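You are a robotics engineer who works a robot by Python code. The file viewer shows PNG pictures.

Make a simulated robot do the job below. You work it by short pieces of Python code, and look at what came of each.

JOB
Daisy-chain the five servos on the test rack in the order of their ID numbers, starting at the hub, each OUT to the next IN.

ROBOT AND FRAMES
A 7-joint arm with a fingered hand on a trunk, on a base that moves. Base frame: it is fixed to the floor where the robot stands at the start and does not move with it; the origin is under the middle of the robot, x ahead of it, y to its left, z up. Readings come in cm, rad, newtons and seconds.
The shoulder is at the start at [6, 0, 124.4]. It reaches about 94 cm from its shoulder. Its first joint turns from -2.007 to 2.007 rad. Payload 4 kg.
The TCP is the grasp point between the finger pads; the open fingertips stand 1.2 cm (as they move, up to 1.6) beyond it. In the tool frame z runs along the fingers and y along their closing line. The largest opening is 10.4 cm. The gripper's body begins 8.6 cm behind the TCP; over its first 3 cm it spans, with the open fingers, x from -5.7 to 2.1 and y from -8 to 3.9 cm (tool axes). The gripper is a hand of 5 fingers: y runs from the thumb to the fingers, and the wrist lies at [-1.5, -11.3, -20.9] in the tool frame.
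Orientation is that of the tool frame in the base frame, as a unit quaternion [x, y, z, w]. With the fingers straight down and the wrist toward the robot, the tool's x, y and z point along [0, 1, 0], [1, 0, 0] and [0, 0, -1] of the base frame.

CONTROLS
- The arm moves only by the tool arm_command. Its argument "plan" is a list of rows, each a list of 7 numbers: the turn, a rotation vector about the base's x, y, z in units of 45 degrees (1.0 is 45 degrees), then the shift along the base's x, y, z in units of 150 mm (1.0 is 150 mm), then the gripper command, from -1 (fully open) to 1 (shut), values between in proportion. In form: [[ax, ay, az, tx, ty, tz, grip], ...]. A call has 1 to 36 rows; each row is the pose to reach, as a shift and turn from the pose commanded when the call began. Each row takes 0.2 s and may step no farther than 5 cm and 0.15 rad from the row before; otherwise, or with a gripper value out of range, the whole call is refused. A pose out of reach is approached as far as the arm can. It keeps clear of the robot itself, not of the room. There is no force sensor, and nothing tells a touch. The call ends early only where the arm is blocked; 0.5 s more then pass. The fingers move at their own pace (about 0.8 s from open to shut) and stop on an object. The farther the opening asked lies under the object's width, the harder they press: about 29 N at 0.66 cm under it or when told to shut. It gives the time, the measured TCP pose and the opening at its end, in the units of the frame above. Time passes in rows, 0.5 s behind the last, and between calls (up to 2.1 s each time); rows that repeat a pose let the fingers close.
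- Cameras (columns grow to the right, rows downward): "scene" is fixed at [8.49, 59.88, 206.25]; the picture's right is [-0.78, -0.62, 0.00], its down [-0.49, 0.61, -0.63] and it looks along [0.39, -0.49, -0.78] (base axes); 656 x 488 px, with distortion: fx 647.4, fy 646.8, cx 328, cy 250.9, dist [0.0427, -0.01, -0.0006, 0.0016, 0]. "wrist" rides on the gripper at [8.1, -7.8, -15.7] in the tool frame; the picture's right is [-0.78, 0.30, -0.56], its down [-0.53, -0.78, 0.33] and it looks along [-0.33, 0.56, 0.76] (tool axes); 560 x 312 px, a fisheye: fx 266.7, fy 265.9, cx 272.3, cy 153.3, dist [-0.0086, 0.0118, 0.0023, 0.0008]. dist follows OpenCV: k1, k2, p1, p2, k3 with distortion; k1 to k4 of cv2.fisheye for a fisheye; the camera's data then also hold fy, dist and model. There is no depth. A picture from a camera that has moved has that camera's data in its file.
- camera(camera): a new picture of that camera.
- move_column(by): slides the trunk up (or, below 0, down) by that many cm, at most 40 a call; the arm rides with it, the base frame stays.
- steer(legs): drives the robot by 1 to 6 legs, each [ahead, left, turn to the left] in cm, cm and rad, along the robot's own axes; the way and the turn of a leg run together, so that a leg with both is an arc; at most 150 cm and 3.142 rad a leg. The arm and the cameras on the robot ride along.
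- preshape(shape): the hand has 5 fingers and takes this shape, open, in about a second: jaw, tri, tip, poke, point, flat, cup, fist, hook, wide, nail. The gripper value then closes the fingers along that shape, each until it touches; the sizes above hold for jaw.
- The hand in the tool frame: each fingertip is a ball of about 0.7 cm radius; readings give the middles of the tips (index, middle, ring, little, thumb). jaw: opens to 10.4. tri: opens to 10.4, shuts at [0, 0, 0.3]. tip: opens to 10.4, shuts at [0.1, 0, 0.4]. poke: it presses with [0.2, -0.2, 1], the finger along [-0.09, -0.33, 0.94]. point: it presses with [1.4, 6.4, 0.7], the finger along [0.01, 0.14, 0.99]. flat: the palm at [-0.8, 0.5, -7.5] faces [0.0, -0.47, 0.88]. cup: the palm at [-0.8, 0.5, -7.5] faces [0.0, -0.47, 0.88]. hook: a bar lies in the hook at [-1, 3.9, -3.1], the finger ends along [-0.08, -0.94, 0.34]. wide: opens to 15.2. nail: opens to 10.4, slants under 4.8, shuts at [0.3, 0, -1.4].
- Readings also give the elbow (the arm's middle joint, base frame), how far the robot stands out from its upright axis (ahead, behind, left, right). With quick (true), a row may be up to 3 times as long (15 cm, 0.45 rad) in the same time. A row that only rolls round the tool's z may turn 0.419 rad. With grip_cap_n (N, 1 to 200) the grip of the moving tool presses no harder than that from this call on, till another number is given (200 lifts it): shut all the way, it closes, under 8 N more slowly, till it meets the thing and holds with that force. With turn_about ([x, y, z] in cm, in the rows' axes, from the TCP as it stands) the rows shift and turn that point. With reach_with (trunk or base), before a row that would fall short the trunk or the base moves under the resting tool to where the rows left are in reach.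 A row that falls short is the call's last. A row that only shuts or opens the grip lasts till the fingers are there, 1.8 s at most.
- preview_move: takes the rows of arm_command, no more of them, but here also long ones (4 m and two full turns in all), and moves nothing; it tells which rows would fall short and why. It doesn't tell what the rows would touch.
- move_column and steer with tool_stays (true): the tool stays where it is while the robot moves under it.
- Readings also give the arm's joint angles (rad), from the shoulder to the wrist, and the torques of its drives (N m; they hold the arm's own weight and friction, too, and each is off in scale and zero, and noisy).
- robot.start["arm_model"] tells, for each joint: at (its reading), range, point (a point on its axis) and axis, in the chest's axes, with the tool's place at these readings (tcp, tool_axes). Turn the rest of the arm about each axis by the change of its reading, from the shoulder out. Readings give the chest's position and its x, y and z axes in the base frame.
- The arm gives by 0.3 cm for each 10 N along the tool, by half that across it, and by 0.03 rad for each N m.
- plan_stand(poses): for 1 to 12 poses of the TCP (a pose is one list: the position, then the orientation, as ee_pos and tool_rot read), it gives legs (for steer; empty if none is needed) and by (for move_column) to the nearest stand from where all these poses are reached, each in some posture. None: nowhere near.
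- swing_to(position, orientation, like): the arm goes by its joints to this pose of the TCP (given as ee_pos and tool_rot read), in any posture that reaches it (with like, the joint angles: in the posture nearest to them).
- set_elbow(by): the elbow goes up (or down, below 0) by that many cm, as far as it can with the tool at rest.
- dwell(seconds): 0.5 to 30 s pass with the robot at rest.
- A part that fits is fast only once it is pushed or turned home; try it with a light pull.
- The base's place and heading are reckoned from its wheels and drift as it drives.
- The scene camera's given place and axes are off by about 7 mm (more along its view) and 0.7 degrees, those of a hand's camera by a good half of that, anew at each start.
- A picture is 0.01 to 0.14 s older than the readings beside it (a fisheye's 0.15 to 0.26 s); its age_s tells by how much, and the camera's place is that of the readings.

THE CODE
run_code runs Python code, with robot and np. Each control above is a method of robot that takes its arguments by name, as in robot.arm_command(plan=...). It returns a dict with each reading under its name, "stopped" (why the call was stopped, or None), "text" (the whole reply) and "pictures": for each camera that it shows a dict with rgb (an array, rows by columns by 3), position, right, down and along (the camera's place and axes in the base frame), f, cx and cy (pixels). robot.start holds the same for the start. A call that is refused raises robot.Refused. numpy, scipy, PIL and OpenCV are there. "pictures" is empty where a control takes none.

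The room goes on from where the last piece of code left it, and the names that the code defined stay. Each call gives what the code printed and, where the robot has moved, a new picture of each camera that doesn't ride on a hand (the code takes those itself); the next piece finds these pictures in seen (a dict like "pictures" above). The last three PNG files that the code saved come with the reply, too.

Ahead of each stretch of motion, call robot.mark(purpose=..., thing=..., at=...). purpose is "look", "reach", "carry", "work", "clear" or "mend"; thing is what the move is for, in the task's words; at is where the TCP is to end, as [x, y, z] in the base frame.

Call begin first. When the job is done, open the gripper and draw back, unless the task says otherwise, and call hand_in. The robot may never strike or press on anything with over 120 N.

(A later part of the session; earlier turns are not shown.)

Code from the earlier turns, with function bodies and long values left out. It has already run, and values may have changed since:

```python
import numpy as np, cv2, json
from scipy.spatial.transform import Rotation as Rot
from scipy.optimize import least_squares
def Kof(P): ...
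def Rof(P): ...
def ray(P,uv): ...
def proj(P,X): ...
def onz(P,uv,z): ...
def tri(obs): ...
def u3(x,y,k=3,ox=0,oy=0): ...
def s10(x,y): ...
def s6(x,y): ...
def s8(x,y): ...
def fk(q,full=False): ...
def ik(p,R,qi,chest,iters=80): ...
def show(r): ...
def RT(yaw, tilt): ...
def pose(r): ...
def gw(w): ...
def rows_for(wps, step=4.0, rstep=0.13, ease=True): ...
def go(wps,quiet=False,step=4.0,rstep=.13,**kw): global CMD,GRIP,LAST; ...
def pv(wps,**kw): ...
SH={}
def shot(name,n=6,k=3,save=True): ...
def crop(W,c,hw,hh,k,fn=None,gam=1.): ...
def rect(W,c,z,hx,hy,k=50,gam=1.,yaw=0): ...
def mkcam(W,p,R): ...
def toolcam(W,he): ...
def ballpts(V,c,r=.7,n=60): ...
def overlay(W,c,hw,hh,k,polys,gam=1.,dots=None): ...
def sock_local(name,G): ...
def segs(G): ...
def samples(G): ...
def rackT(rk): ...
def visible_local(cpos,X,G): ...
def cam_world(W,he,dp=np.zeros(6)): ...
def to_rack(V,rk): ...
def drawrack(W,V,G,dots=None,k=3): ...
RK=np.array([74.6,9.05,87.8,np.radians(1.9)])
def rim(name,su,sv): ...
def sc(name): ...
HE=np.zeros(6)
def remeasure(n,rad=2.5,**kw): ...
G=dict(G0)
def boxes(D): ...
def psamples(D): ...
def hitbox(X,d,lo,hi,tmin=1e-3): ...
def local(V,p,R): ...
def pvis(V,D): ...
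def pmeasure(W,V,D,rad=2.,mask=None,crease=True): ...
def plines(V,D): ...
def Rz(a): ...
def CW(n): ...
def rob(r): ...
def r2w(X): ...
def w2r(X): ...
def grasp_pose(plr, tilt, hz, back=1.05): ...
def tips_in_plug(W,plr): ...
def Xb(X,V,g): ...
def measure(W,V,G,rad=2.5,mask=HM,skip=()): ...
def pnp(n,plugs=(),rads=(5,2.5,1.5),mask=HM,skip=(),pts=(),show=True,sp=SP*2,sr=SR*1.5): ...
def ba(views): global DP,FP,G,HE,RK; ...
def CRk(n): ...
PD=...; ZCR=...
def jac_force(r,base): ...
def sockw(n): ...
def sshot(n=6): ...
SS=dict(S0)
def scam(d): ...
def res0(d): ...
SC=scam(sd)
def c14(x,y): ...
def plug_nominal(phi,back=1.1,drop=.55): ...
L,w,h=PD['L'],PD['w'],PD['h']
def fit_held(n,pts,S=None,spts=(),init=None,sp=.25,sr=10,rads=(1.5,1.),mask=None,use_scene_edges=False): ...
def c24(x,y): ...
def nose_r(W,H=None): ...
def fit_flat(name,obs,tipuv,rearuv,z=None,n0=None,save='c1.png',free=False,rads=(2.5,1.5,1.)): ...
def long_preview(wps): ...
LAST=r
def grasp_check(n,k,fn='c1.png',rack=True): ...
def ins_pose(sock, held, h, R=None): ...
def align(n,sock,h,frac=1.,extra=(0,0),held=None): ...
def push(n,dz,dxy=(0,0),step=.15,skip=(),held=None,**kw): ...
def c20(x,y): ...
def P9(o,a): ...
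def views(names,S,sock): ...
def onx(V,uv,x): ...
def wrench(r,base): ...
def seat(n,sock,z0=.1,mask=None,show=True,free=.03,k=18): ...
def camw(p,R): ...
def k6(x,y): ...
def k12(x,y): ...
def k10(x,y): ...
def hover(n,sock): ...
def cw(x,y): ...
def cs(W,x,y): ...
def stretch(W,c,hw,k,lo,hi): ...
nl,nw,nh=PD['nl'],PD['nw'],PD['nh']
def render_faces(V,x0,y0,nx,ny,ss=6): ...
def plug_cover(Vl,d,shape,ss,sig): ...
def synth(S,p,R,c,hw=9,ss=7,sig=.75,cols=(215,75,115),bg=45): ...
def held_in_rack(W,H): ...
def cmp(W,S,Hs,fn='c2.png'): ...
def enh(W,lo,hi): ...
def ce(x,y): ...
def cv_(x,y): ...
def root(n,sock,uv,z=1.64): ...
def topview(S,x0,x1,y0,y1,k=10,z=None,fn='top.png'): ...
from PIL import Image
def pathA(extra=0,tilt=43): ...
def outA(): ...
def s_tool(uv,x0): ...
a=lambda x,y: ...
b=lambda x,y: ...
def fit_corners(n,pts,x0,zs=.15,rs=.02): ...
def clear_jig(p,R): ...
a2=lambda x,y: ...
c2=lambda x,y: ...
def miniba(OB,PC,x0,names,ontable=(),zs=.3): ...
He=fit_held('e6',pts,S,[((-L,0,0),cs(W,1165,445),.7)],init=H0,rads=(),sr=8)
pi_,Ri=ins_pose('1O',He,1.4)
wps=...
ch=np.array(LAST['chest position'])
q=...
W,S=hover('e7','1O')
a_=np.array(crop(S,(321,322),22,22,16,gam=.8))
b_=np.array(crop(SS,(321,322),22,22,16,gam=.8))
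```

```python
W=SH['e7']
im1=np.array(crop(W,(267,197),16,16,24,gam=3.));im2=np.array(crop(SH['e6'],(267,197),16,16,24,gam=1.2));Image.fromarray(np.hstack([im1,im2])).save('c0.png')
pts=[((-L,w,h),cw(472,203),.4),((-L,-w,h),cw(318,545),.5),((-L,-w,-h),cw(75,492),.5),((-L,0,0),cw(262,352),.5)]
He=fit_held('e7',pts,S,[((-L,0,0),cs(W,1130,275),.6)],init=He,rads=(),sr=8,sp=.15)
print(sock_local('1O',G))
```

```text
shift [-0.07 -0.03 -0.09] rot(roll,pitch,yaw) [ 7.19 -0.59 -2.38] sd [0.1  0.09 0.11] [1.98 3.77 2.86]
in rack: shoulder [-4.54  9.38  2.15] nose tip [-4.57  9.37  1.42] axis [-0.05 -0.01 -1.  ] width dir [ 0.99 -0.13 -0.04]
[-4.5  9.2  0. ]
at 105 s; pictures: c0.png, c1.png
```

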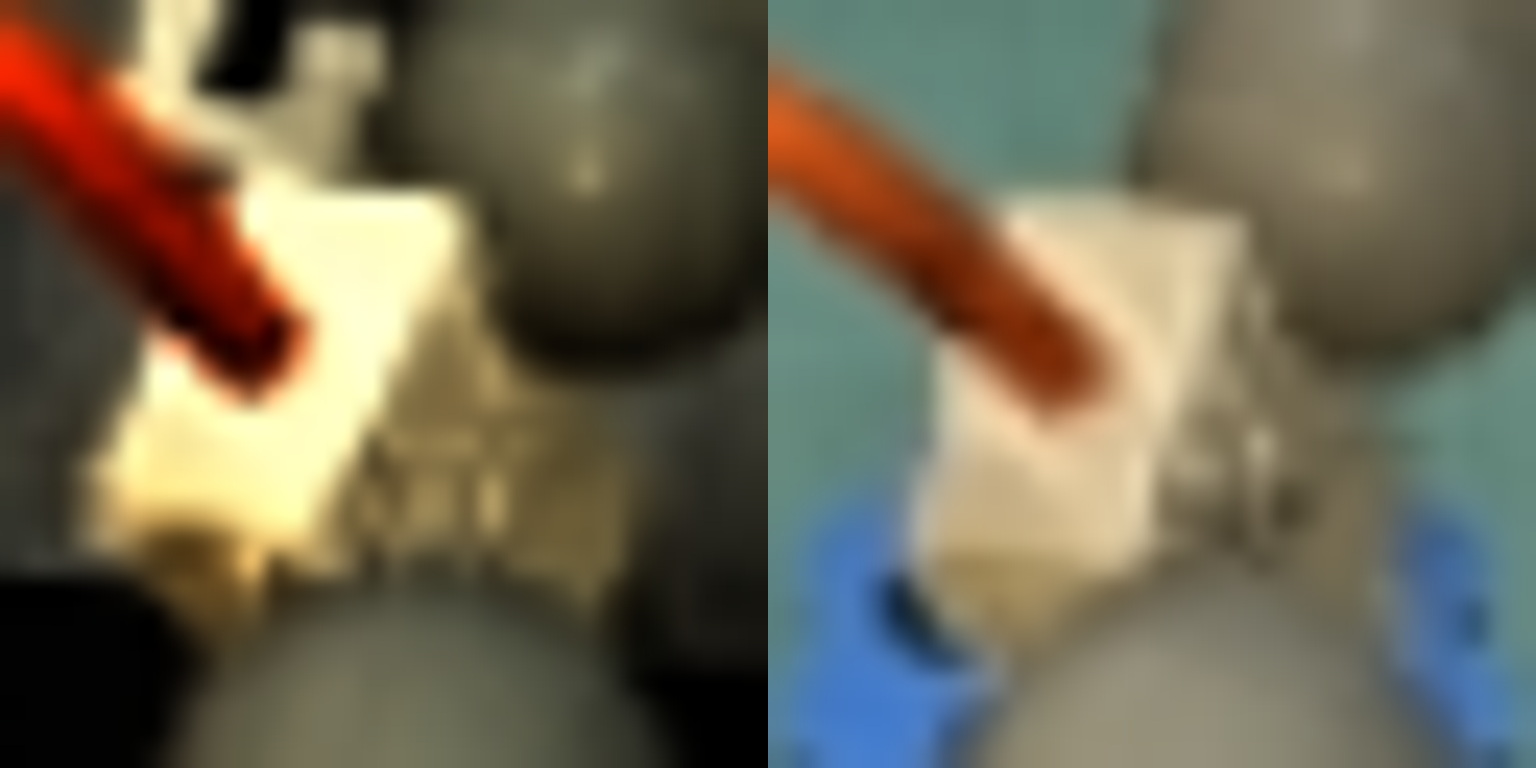

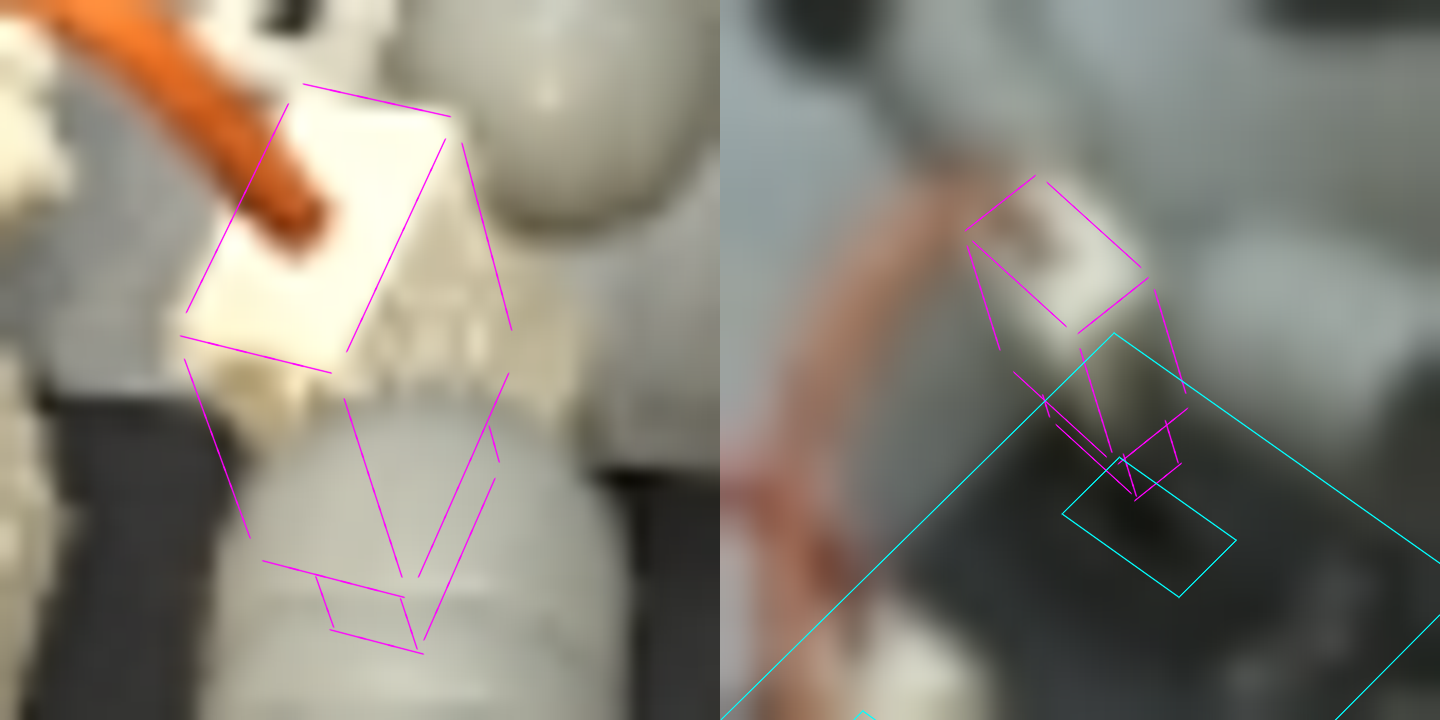

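```python
def fit_held2(n,pts,lines=(),S=None,spts=(),slines=(),init=None,sp=.2,sr=10):
    W=SH[n];Vt=toolcam(W,HE);p0,R0=init;Rr,tr=rackT(RK)
    def PR(x): return p0+x[:3],R0@Rot.from_rotvec(x[3:]).as_matrix()
    def inrack(x):
        p,R=PR(x);return w2r(W['vp']+W['vR']@p),Rr.T@W['vR']@R
    def ld(V,A,B,uv):
        a,b=proj(V,np.array([A,B],float));d=(b-a)/np.linalg.norm(b-a);return [d[0]*(uv[1]-a[1])-d[1]*(uv[0]-a[0])]
    def res(x):
        V=local(Vt,*PR(x));p,R=PR(x)
        r=[(p+R@[-1.1,0,0]-(p0+R0@[-1.1,0,0]))/sp,x[3:]/np.radians(sr)]
        for X,uv,sg in pts: r.append((proj(V,np.array(X,float))[0]-uv)/sg)
        for A,B,uv,sg in lines: r.append(np.array(ld(V,A,B,uv))/sg)
        Vs=local(SC,*inrack(x))
        for X,uv,sg in spts: r.append((proj(Vs,np.array(X,float))[0]-uv)/sg)
        for A,B,uv,sg in slines: r.append(np.array(ld(Vs,A,B,uv))/sg)
        return np.concatenate(r)
    s=least_squares(res,np.zeros(6));x=s.x;p,R=inrack(x);C=np.linalg.inv(s.jac.T@s.jac)
    print('res',s.fun[6:].round(1));print('rot(roll,pitch,yaw)',np.degrees(x[3:]),'sd',np.sqrt(np.diag(C))[:3],np.degrees(np.sqrt(np.diag(C))[3:]))
    print('in rack: shoulder',p,'nose tip',p+R[:,0]*nl,'axis',R[:,0],'width dir',R[:,1])
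    pp,RR=PR(x);print('tips in plug',((W['tips'][[0,4]]-pp)@RR).ravel())
    V=local(Vt,*PR(x));ims=[overlay(W,(267,197),16,16,24,plines(V,PD),gam=1.5)]
    if S is not None:
        Vs=local(SC,p,R);ims.append(overlay(S,W['so']+12,12,12,32,plines(Vs,PD)+[(proj(SC,[a,b]),(0,255,255)) for a,b,t,_,_ in segs(G) if t!='plate'],gam=.8))
    Image.fromarray(np.hstack(ims)).save('c1.png');W['held']=PR(x);return PR(x)
E_BL=((-L,-w,-h),(0,-w,-h));E_TR=((-L,w,h),(0,w,h));E_TL=((-L,-w,h),(0,-w,h))
pts=[((-L,w,h),cw(472,203),.4),((-L,-w,h),cw(318,545),.5),((-L,-w,-h),cw(75,492),.5),((-L,0,0),cw(262,352),.5),((0,w,h),cw(615,425),.7)]
He=fit_held2('e7',pts,[E_BL+(cw(200,640),.6)],S,[((-L,0,0),cs(W,1130,275),.6)],init=SH['e6']['held'],sp=.15)
```

```text
res [-0.4 -1.3 -1.9  1.4  1.4  0.6  1.6 -0.6 -0.6  0.8 -0.3 -0.3 -0.3]
rot(roll,pitch,yaw) [11.39 -3.76  7.02] sd [0.06 0.07 0.1 ] [1.74 1.94 1.71]
in rack: shoulder [-4.26  9.26  2.15] nose tip [-4.18  9.2   1.43] axis [ 0.11 -0.08 -0.99] width dir [ 0.97 -0.19  0.12]
tips in plug [-1.15  1.    0.33 -1.13 -1.19  0.78]
at 105 s; pictures: c1.png
```

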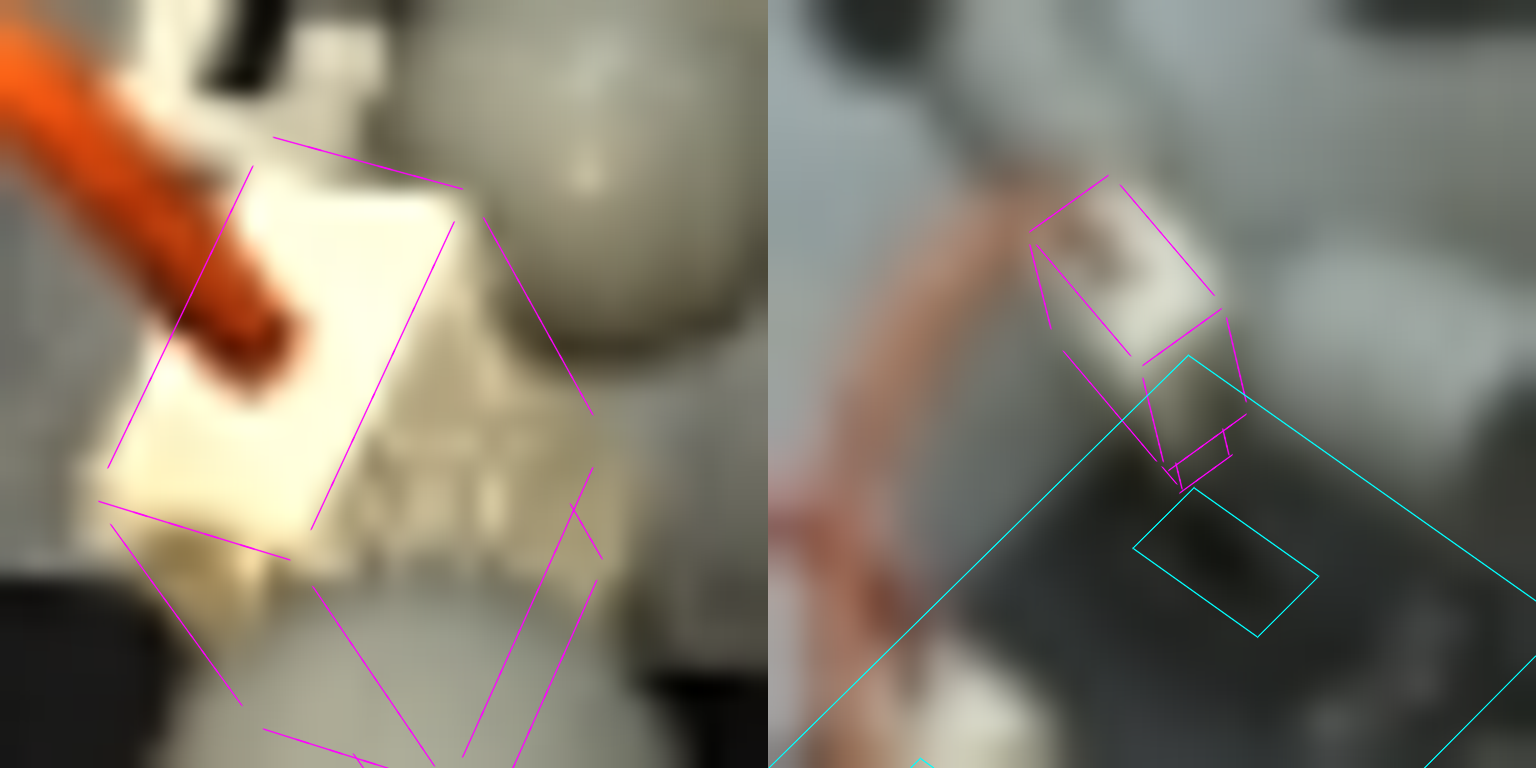

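```python
S2=sshot(20);W2=shot('e7b',n=16,save=False)
def enh(P,c,hw,k,lo,hi,chan=None):
    x0,y0=int(round(c[0]-hw)),int(round(c[1]-hw));a=P['rgb'][y0:y0+2*hw,x0:x0+2*hw]
    if chan is not None: a=np.repeat((a@np.array(chan))[...,None],3,2)
    a=np.clip((a-lo)/(hi-lo),0,1)*255
    return np.clip(cv2.resize(a.astype(np.float32),None,fx=k,fy=k,interpolation=cv2.INTER_LANCZOS4),0,255).astype(np.uint8)
c=W['so']+12
Image.fromarray(np.vstack([np.hstack([enh(S2,c,12,26,0,130),enh(S2,c,12,26,-10,35,[.5,.5,-1])]),np.hstack([enh(W2,(267,197),12,26,110,255),enh(W2,(267,197),12,26,5,70,[1,0,-1])])])).save('c0.png')
for n in['c6','d5']:
    pp,RR=SH[n]['held'];print(n,((SH[n]['tips'][[0,4]]-pp)@RR).ravel())
```

```text
c6 [-1.26  0.96  0.39 -1.06 -1.21  0.48]
d5 [-1.75  1.05  0.39 -1.6  -1.29  0.54]
at 105 s; pictures: c0.png
```

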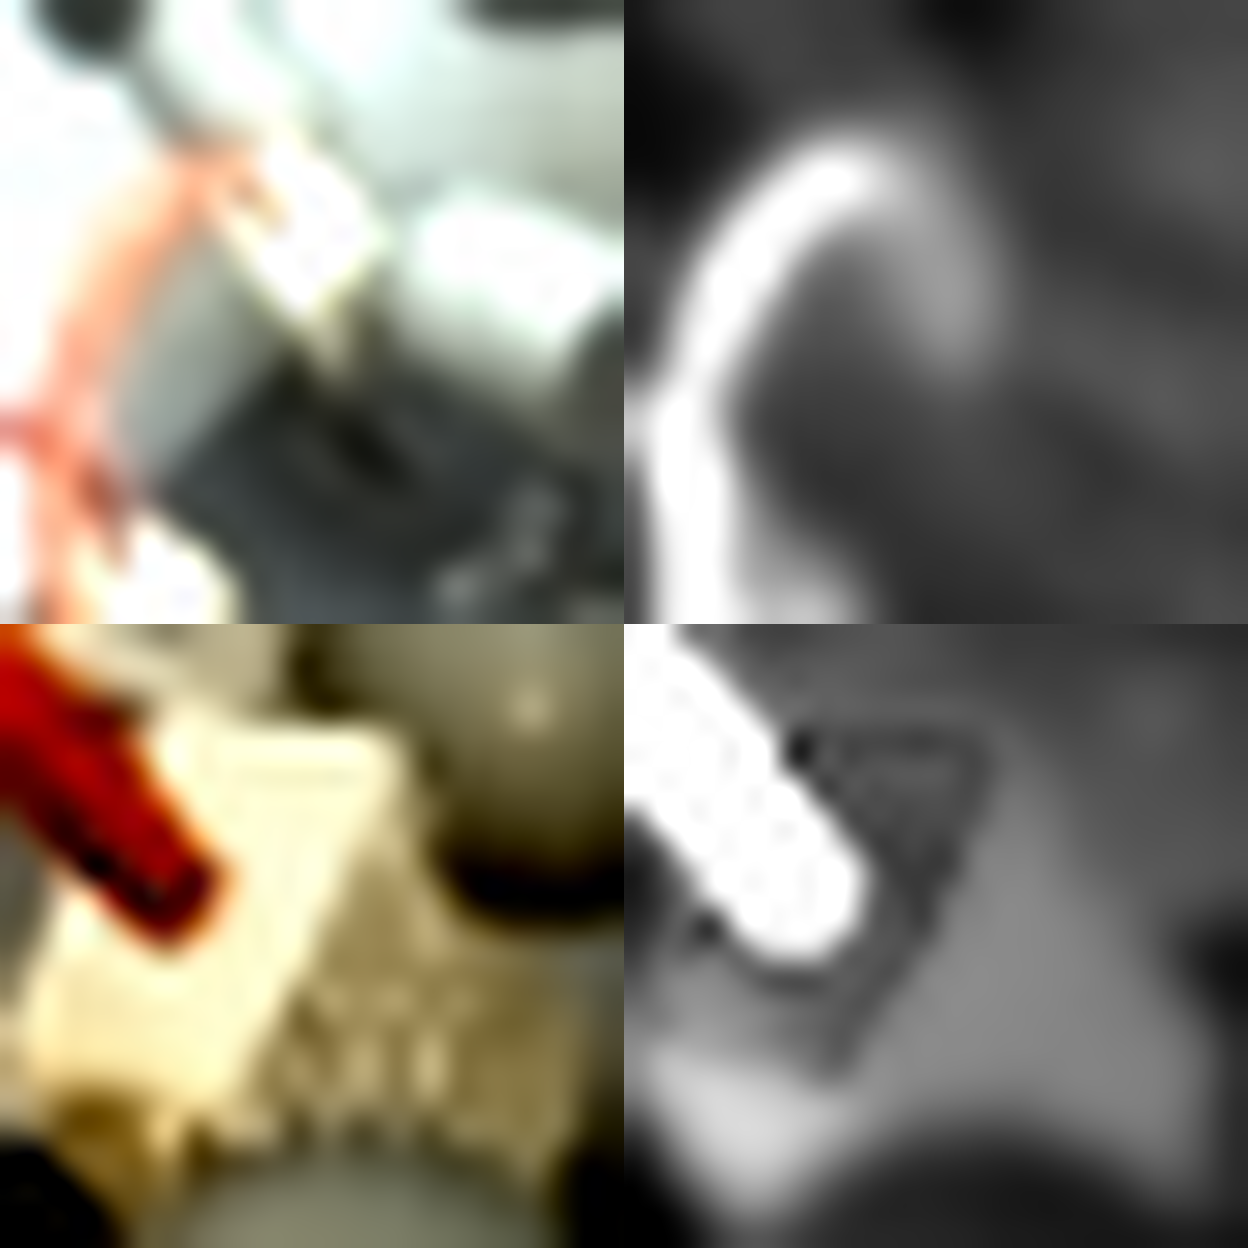

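```python
pts=[((-L,w,h),np.array([270.1,189.0]),.4),((-L,-w,h),cw(318,545),.5),((-L,-w,-h),cw(85,497),.5),((-L,0,0),cw(262,352),.5),((0,w,h),np.array([277.,199.5]),.6),((nl,nw,nh),np.array([276.2,205.3]),1.)]
He=fit_held2('e7',pts,[E_BL+(cw(205,640),.6)],S,[((-L,0,0),cs(W,1130,275),.6),((0,-w,-h),np.array([222.6,326.1]),.7),((-L,-w,h),cs(W,1225,300),.7)],init=SH['e6']['held'],sp=.15)
```

```text
res [-0.2 -1.3 -1.6  1.   1.   0.6  1.8 -0.4 -0.9  0.4  0.5  0.1 -0.6 -0.2 -0.2 -0.1  0.1 -0.   0.1]
rot(roll,pitch,yaw) [10.37 -6.67  4.58] sd [0.05 0.05 0.08] [1.67 1.4  1.25]
in rack: shoulder [-4.34  9.18  2.14] nose tip [-4.3   9.09  1.42] axis [ 0.06 -0.12 -0.99] width dir [ 0.98 -0.18  0.09]
tips in plug [-1.18  1.02  0.32 -1.06 -1.19  0.72]
at 105 s; pictures: c1.png
```

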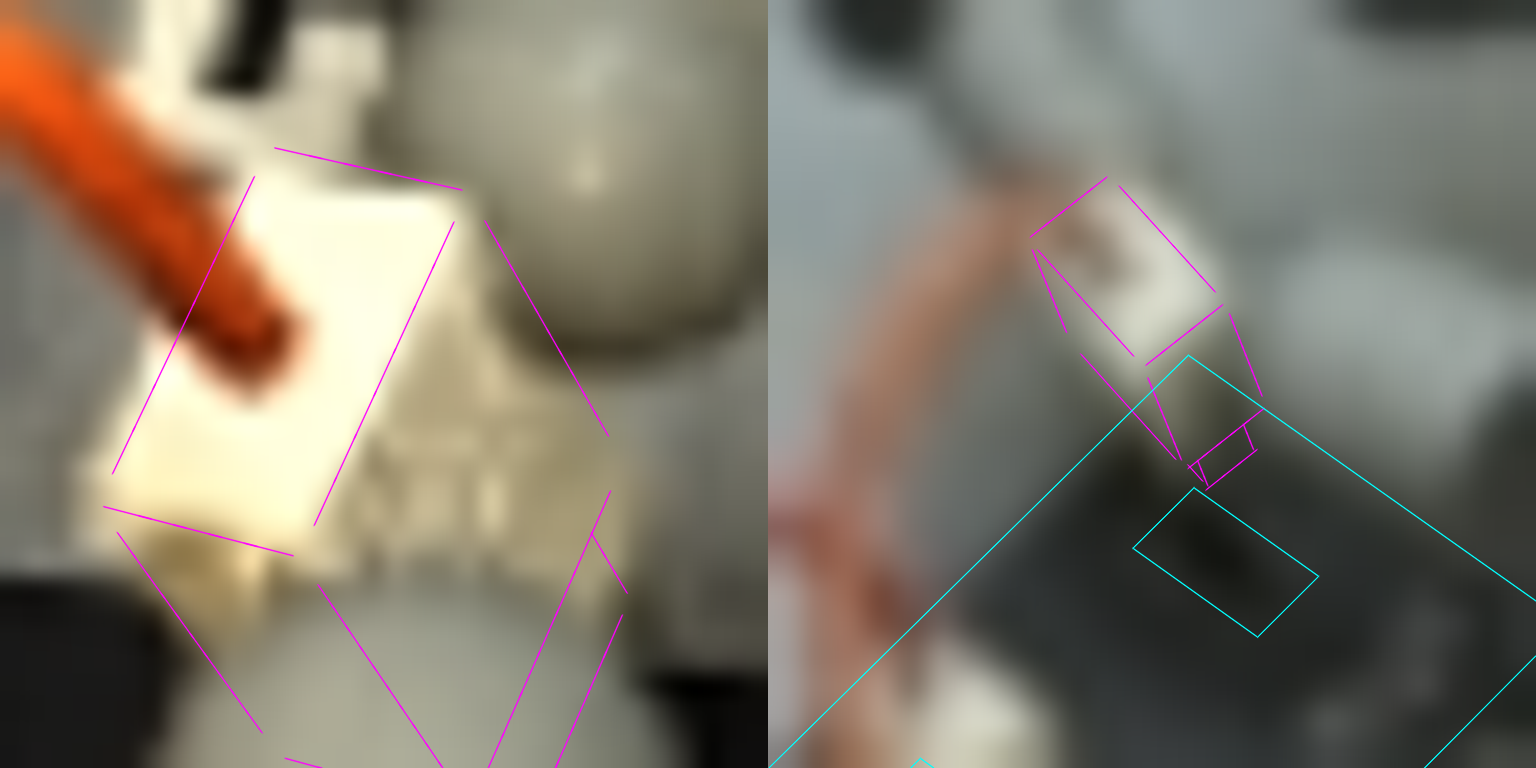

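```python
p,R=align('e7','1O',.4,.9)
r=go([(p,R,1.,.4)],rstep=.06)
W,S=hover('e8','1O')
W2=W;c=W['so']+12
Image.fromarray(np.vstack([np.hstack([enh(S,c,12,26,0,160),enh(S,c,12,26,-10,35,[.5,.5,-1])]),np.hstack([enh(W2,(267,197),12,26,110,255),enh(W2,(267,197),12,26,5,70,[1,0,-1])])])).save('c0.png')
print(nose_r(W,He))
```

```text
turn [5.99 4.13 9.39] nose shift [-0.21  0.1  -1.02]
t 106.6 n 4 pos [69.75 18.59 89.85] err [-0.06  0.12 -0.16] roterr [0.06 0.36 0.01] w 0.79 q [ 0.43  1.08  0.49  1.91 -1.19 -0.58  1.18] tips [0.42, 0.69, -1.46] [0.17, -1.54, -1.49] chest [17.28, 0.04, 116.42]
e8 edges 115 med 0.11 dp [ 0.02 -0.08 -0.02] [-0.04 -0.08 -0.02] TCP [69.77 18.51 89.83] minus cmd [-0.03  0.04 -0.18] [ 0.02  0.28 -0.01]
wrist origin 251,181 k24; scene origin [210 312] k32 at x offset 768
(array([-4.52,  9.16,  0.43]), array([[ 0.01,  1.  , -0.02],
       [-0.01, -0.02, -1.  ],
       [-1.  ,  0.01,  0.01]]))
at 107 s; pictures: scene, w_e8.png, c1.png, c0.png
```

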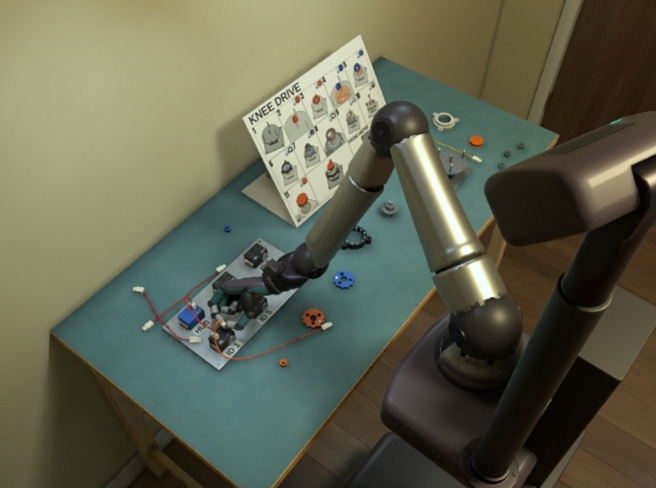

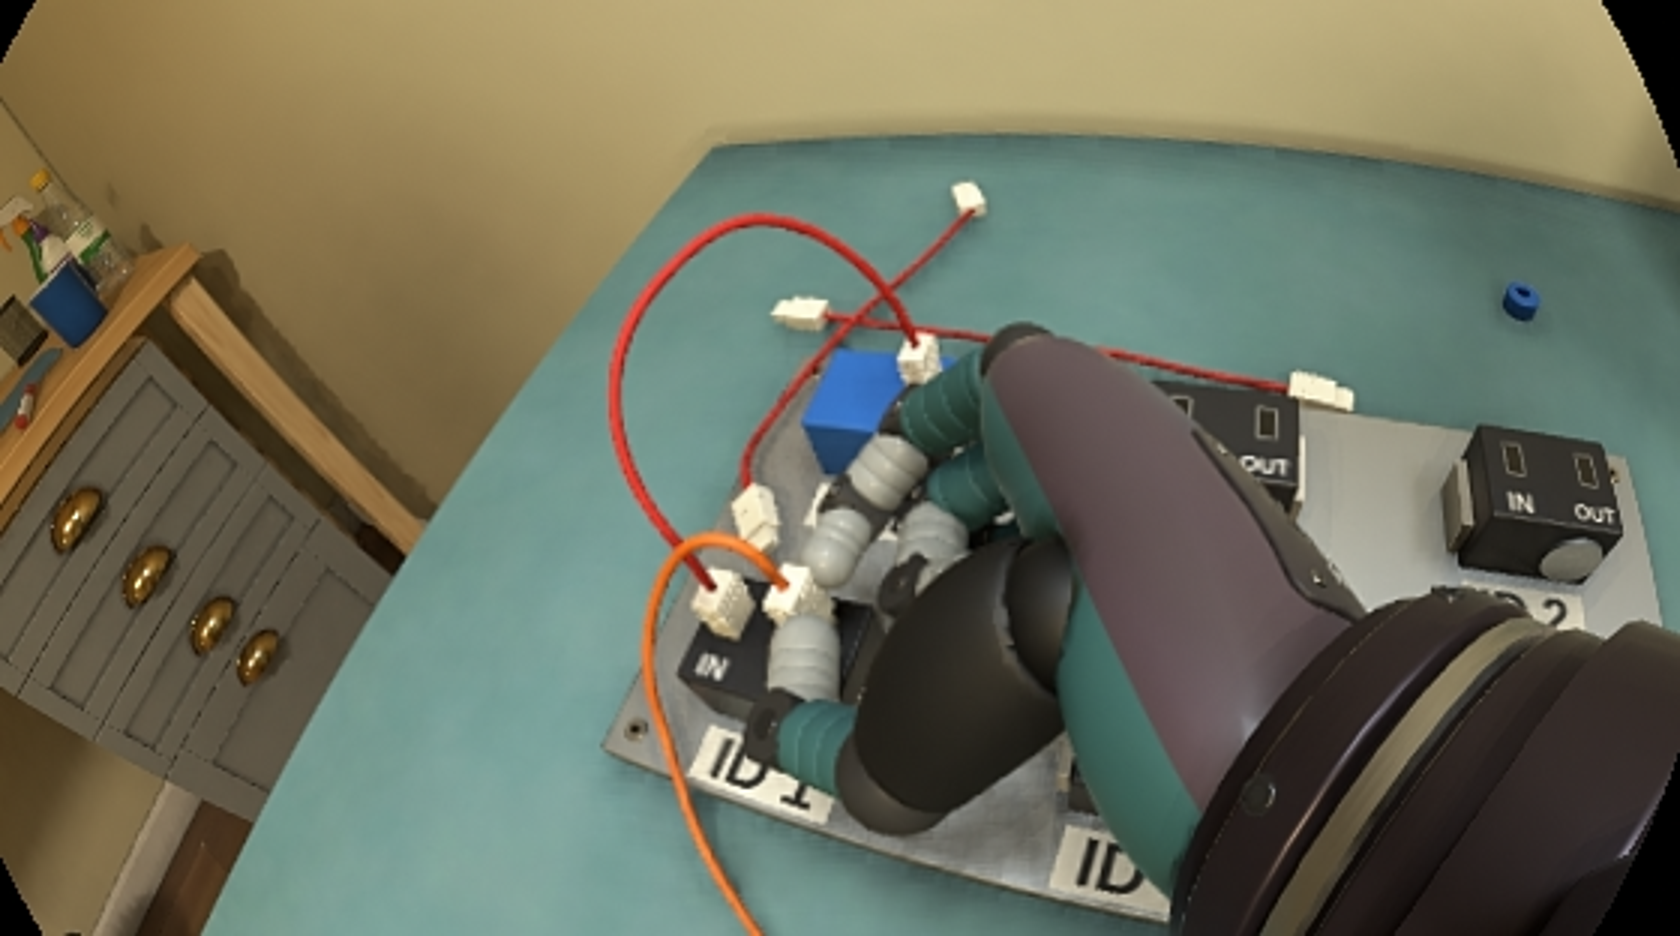

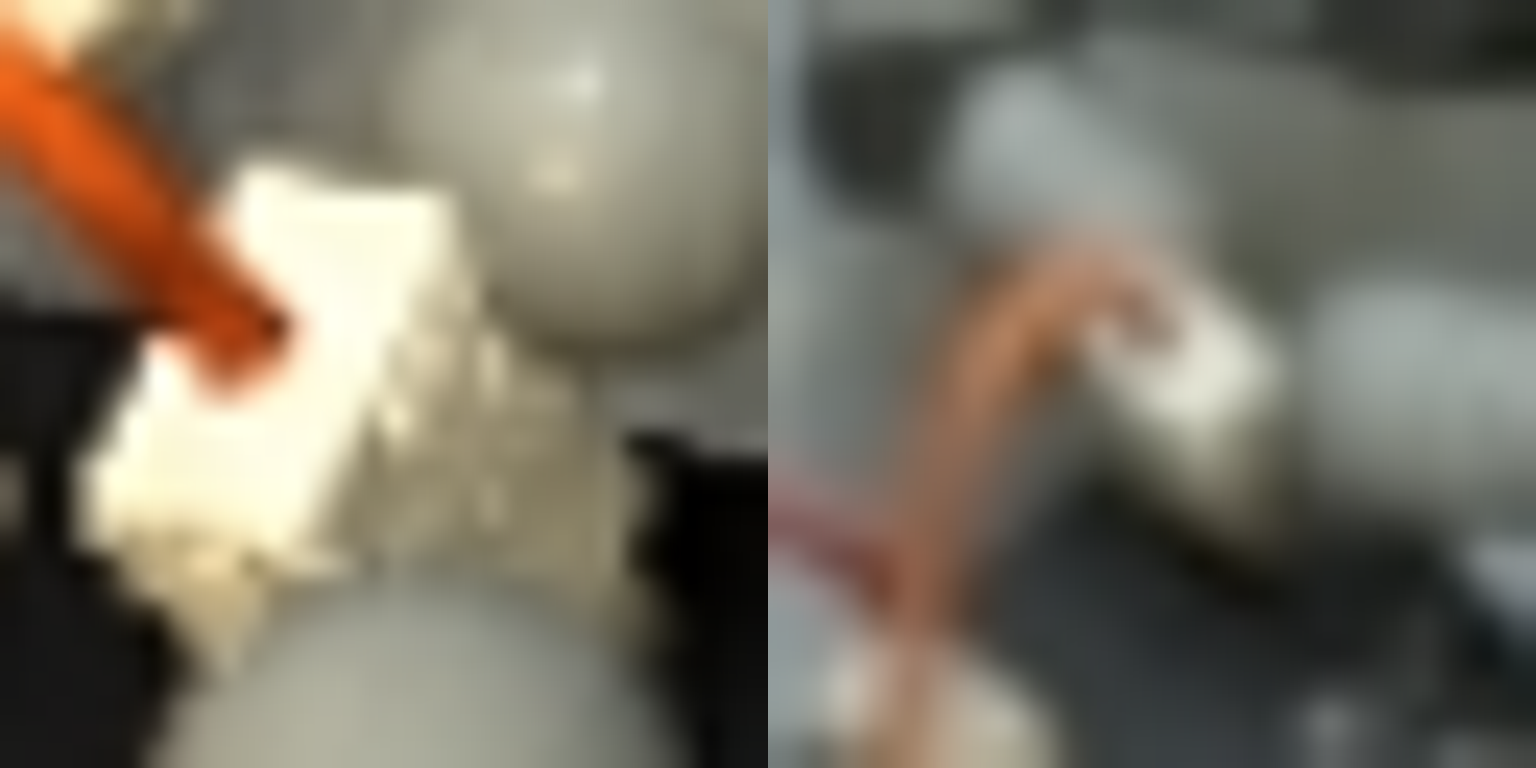

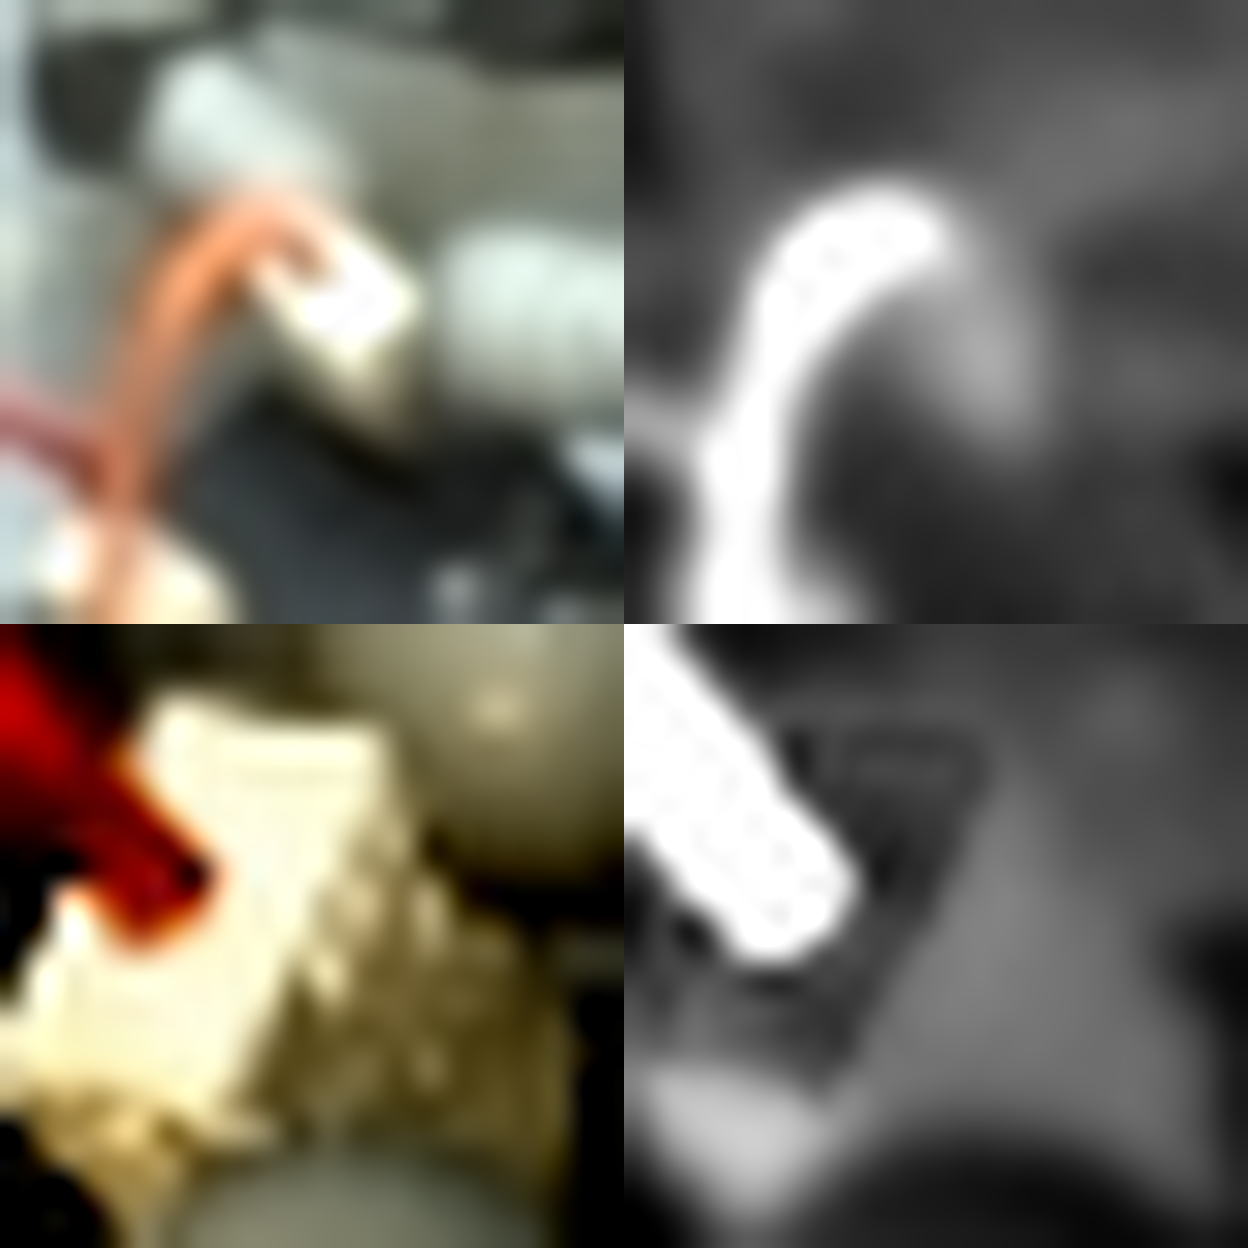

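```python
pts=[((-L,w,h),cw(452,195),.4),((-L,w,-h),cw(245,160),.5),((-L,-w,h),cw(297,552),.5),((-L,-w,-h),cw(78,503),.5),((-L,0,0),cw(250,355),.5),((0,w,h),cw(640,455),.7),((nl,nw,nh),cw(650,605),.8)]
He=fit_held2('e8',pts,[E_BL+(cw(222,672),.6)],S,[((-L,0,0),cs(W,1175,340),.6),((0,-w,-h),cs(W,1250,545),.8),((-L,-w,h),cs(W,1285,365),.7),((-L,-w,-h),cs(W,1205,440),.7)],init=He,sp=.12)
```

```text
res [-0.6 -0.6  0.5 -0.5 -1.2  0.4  0.6  0.9  1.4 -0.3 -0.5  0.5  0.1 -0.2 -0.3 -0.1  0.2 -0.   0.2 -0.3 -0.3  0.1 -0.4]
rot(roll,pitch,yaw) [-0.7  -3.35  0.36] sd [0.04 0.04 0.06] [1.52 1.33 1.14]
in rack: shoulder [-4.53  9.12  1.15] nose tip [-4.52  9.07  0.42] axis [ 0.01 -0.07 -1.  ] width dir [ 1.   -0.01  0.01]
tips in plug [-1.17  1.03  0.36 -1.03 -1.19  0.73]
at 107 s; pictures: c1.png
```

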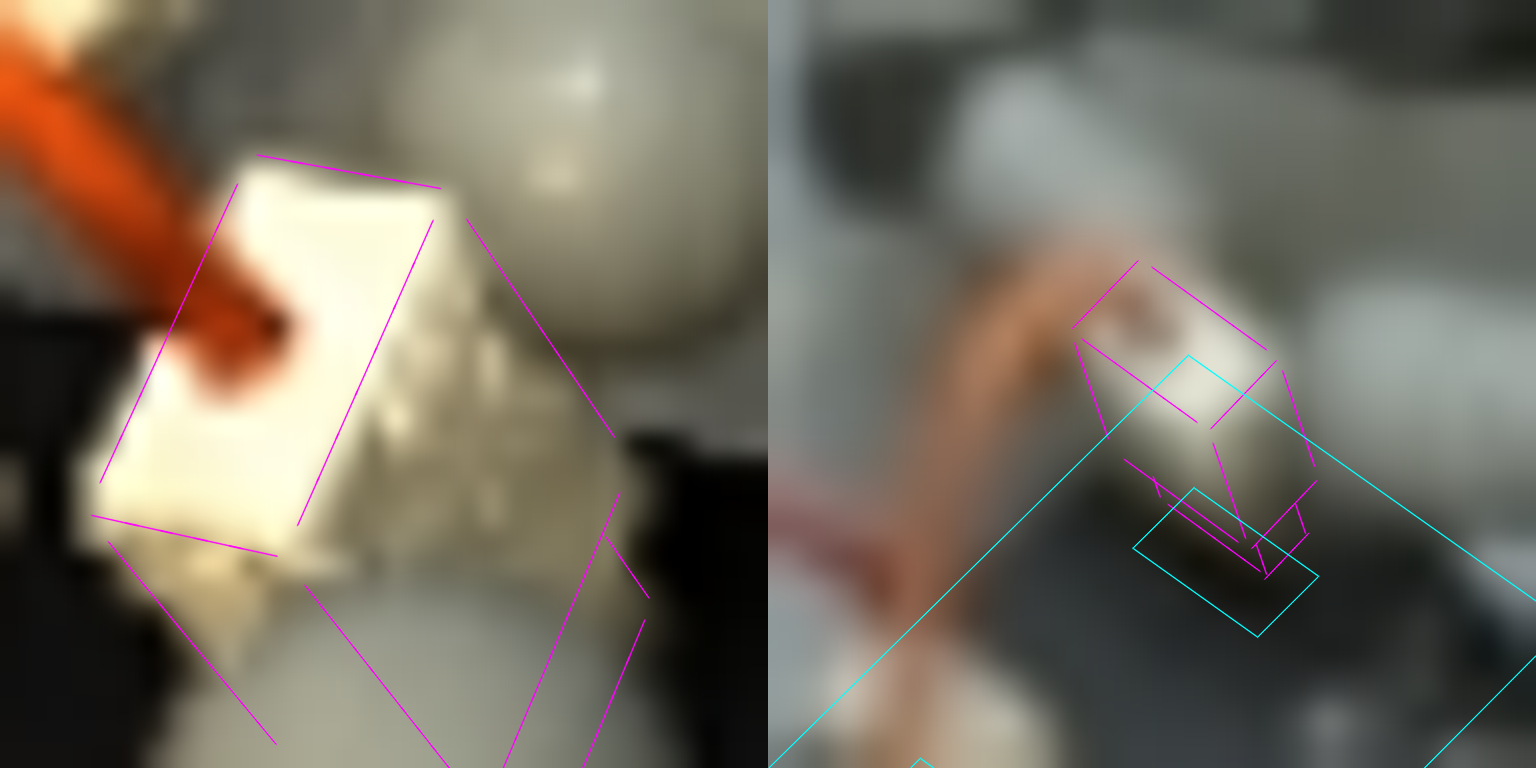

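```python
robot.mark(purpose='work',thing='orange lead plug into ID1 OUT',at=[69.7,18.6,88.7])
TQ=LAST['joint torques']
p,R=align('e8','1O',.1,.9,extra=(0,.02))
r=go([(p,R,1.,.4)],rstep=.06);print(jac_force(LAST,TQ));TQ=LAST['joint torques']
W,S=push('e9',.45,skip=['1O'],held=He)
views(['e8','e9'],S,'1O')
```

```text
turn [3.43 0.78 0.29] nose shift [ 0.02  0.15 -0.32]
t 107.5 n 2 pos [69.82 18.63 89.55] err [-0.01  0.06 -0.18] roterr [-0.14  0.14  0.06] w 0.79 q [ 0.46  1.13  0.5   1.88 -1.25 -0.6   1.22] tips [0.42, 0.69, -1.46] [0.17, -1.54, -1.49] chest [17.26, -0.0, 116.52]
[ 2.21  1.69 -1.98]
t 108.6 n 3 pos [69.81 18.58 89.25] err [-0.02  0.01 -0.03] roterr [-0.06  0.08  0.02] w 0.56 q [ 0.46  1.14  0.5   1.88 -1.25 -0.61  1.21] tips [0.36, 0.82, -1.36] [0.33, -1.35, -1.44] chest [17.22, -0.01, 116.52]
F [-1.25 -1.62  3.14]
e9 edges 125 med 0.15 dp [0.   0.04 0.  ] [ 0.24  0.07 -0.04] TCP [69.81 18.62 89.25] minus cmd [-0.02  0.05 -0.03] [ 0.18  0.15 -0.02]
nose if unmoved in hand [-4.48  9.22 -0.2 ]
at 109 s; pictures: scene, c1.png
```

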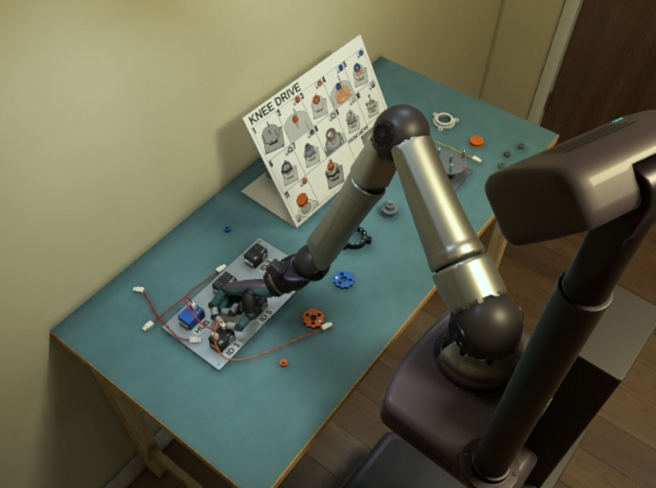

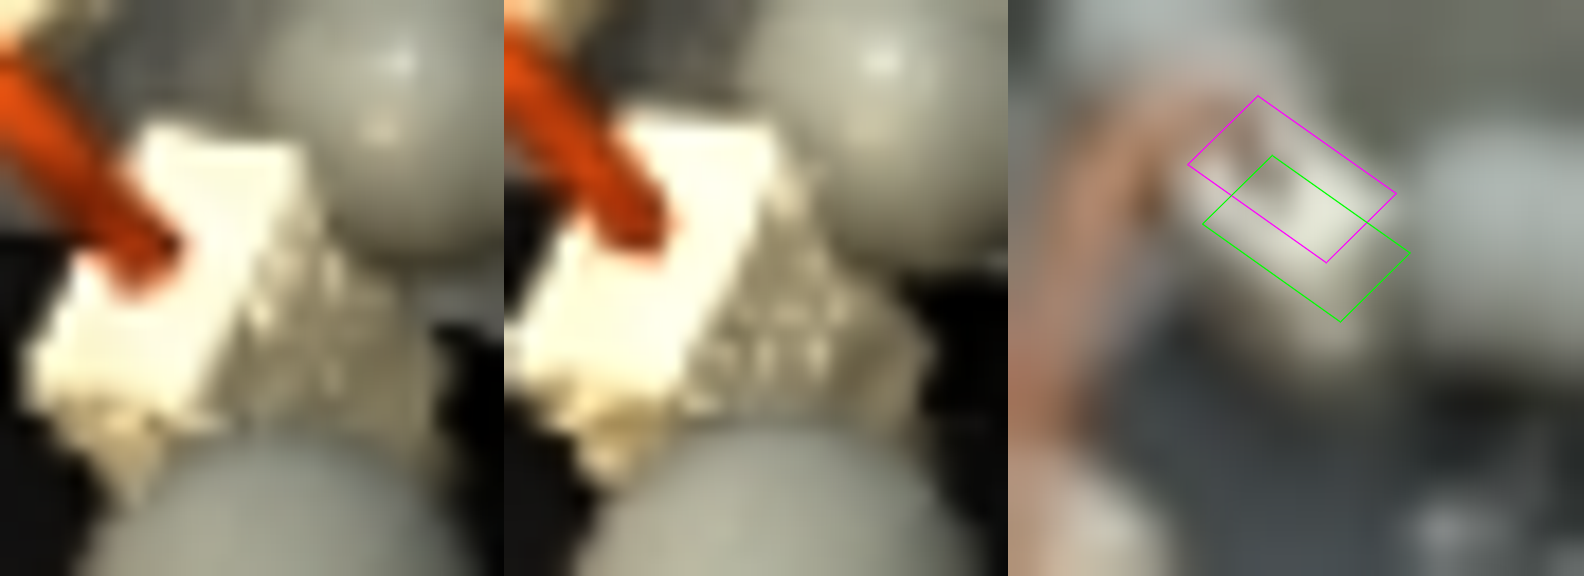

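```python
W['so']=SH['e8']['so'];cv_=lambda x,y,i=1:u3(x-504*i,y,18,253,181)
pts=[((-L,w,h),cv_(778,122),.4),((-L,w,-h),cv_(622,103),.5),((-L,-w,h),cv_(668,400),.5),((-L,-w,-h),cv_(505,365),.7),((-L,0,0),cv_(637,238),.5),((0,w,h),cv_(935,345),.6)]
so9=np.round(proj(SC,sock_local('1O',G)+[0,0,1])[0]-9).astype(int);sv=lambda x,y,i=2:u3(x-504*i,y,32,*so9)
He9=fit_held2('e9',pts,[E_BL+(cv_(600,490),.6)],S,[((-L,0,0),sv(1285,190),.6),((-L,-w,h),sv(1400,205),.8),((0,-w,-h),sv(1345,375),.8)],init=He,sp=.15)
```

```text
res [-0.3 -0.2  0.8  0.1 -1.  -0.6  0.4  0.5  0.8  0.9 -0.8 -0.4  0.6 -0.   0.1 -0.4 -0.2  0.8  1. ]
rot(roll,pitch,yaw) [-2.29 -2.28 -1.7 ] sd [0.05 0.05 0.08] [1.66 1.72 1.39]
in rack: shoulder [-4.54  9.2   0.67] nose tip [-4.56  9.17 -0.06] axis [-0.03 -0.04 -1.  ] width dir [ 1.    0.04 -0.03]
tips in plug [-0.94  1.16  0.36 -0.95 -1.    0.55]
at 109 s; pictures: c1.png
```

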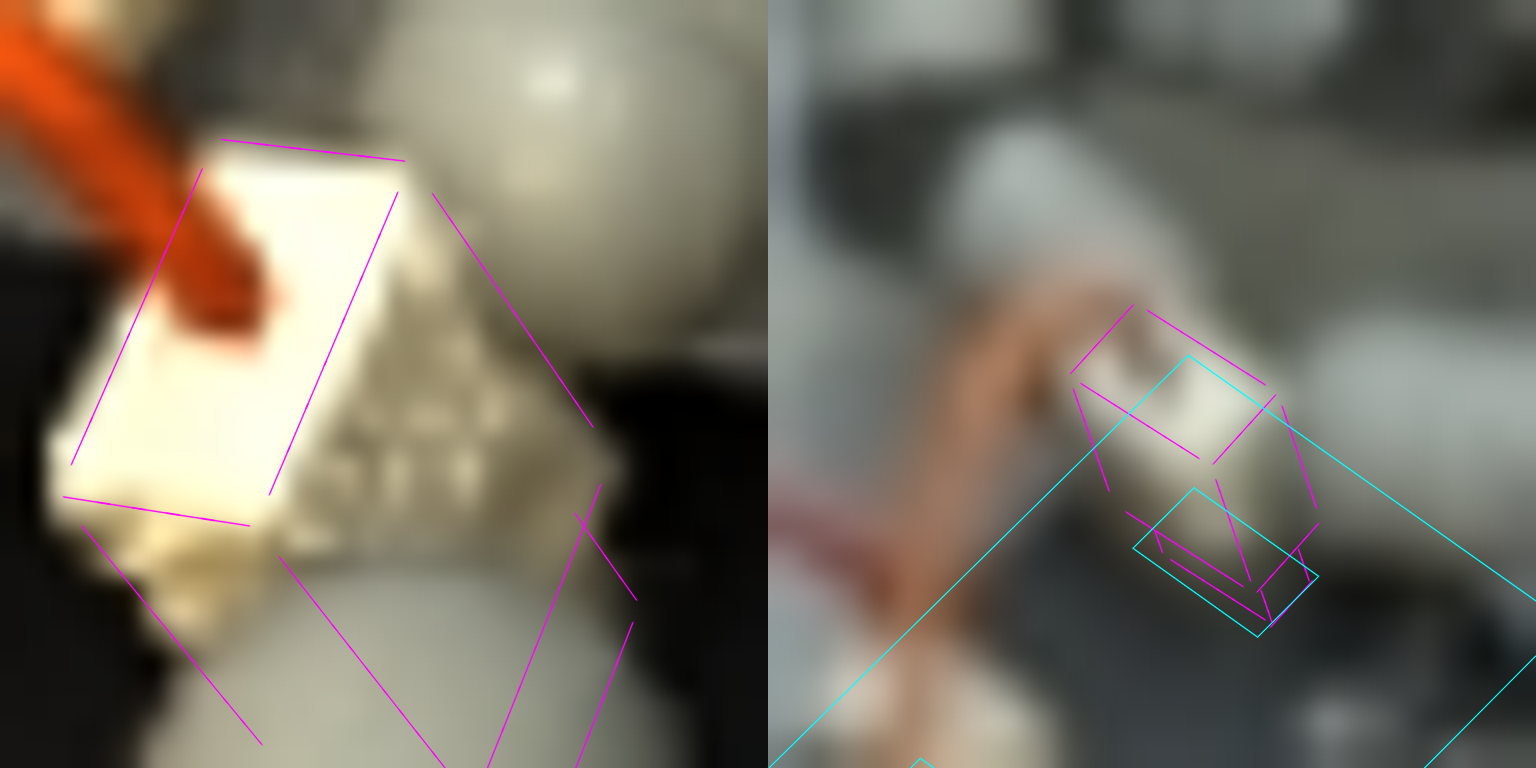

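```python
W,S=push('e10',.3,dxy=(.03,0),skip=['1O'],held=He9,grip_cap_n=12)
views(['e9','e10'],S,'1O')
```

```text
t 109.4 n 3 pos [69.79 18.53 89.13] err [-0.07 -0.04  0.15] roterr [-0.09  0.04 -0.08] w 0.43 q [ 0.46  1.15  0.5   1.87 -1.25 -0.61  1.21] tips [0.61, 0.78, -1.25] [0.33, -1.35, -1.44] chest [17.16, -0.05, 116.58]
F [-3.87 -2.72  7.24]
e10 edges 125 med 0.11 dp [-0.05  0.07 -0.01] [0.25 0.06 0.04] TCP [69.74 18.6  89.12] minus cmd [-0.12  0.02  0.15] [ 0.15  0.11 -0.04]
nose if unmoved in hand [-4.64  9.15 -0.19]
at 109 s; pictures: scene, c1.png
```

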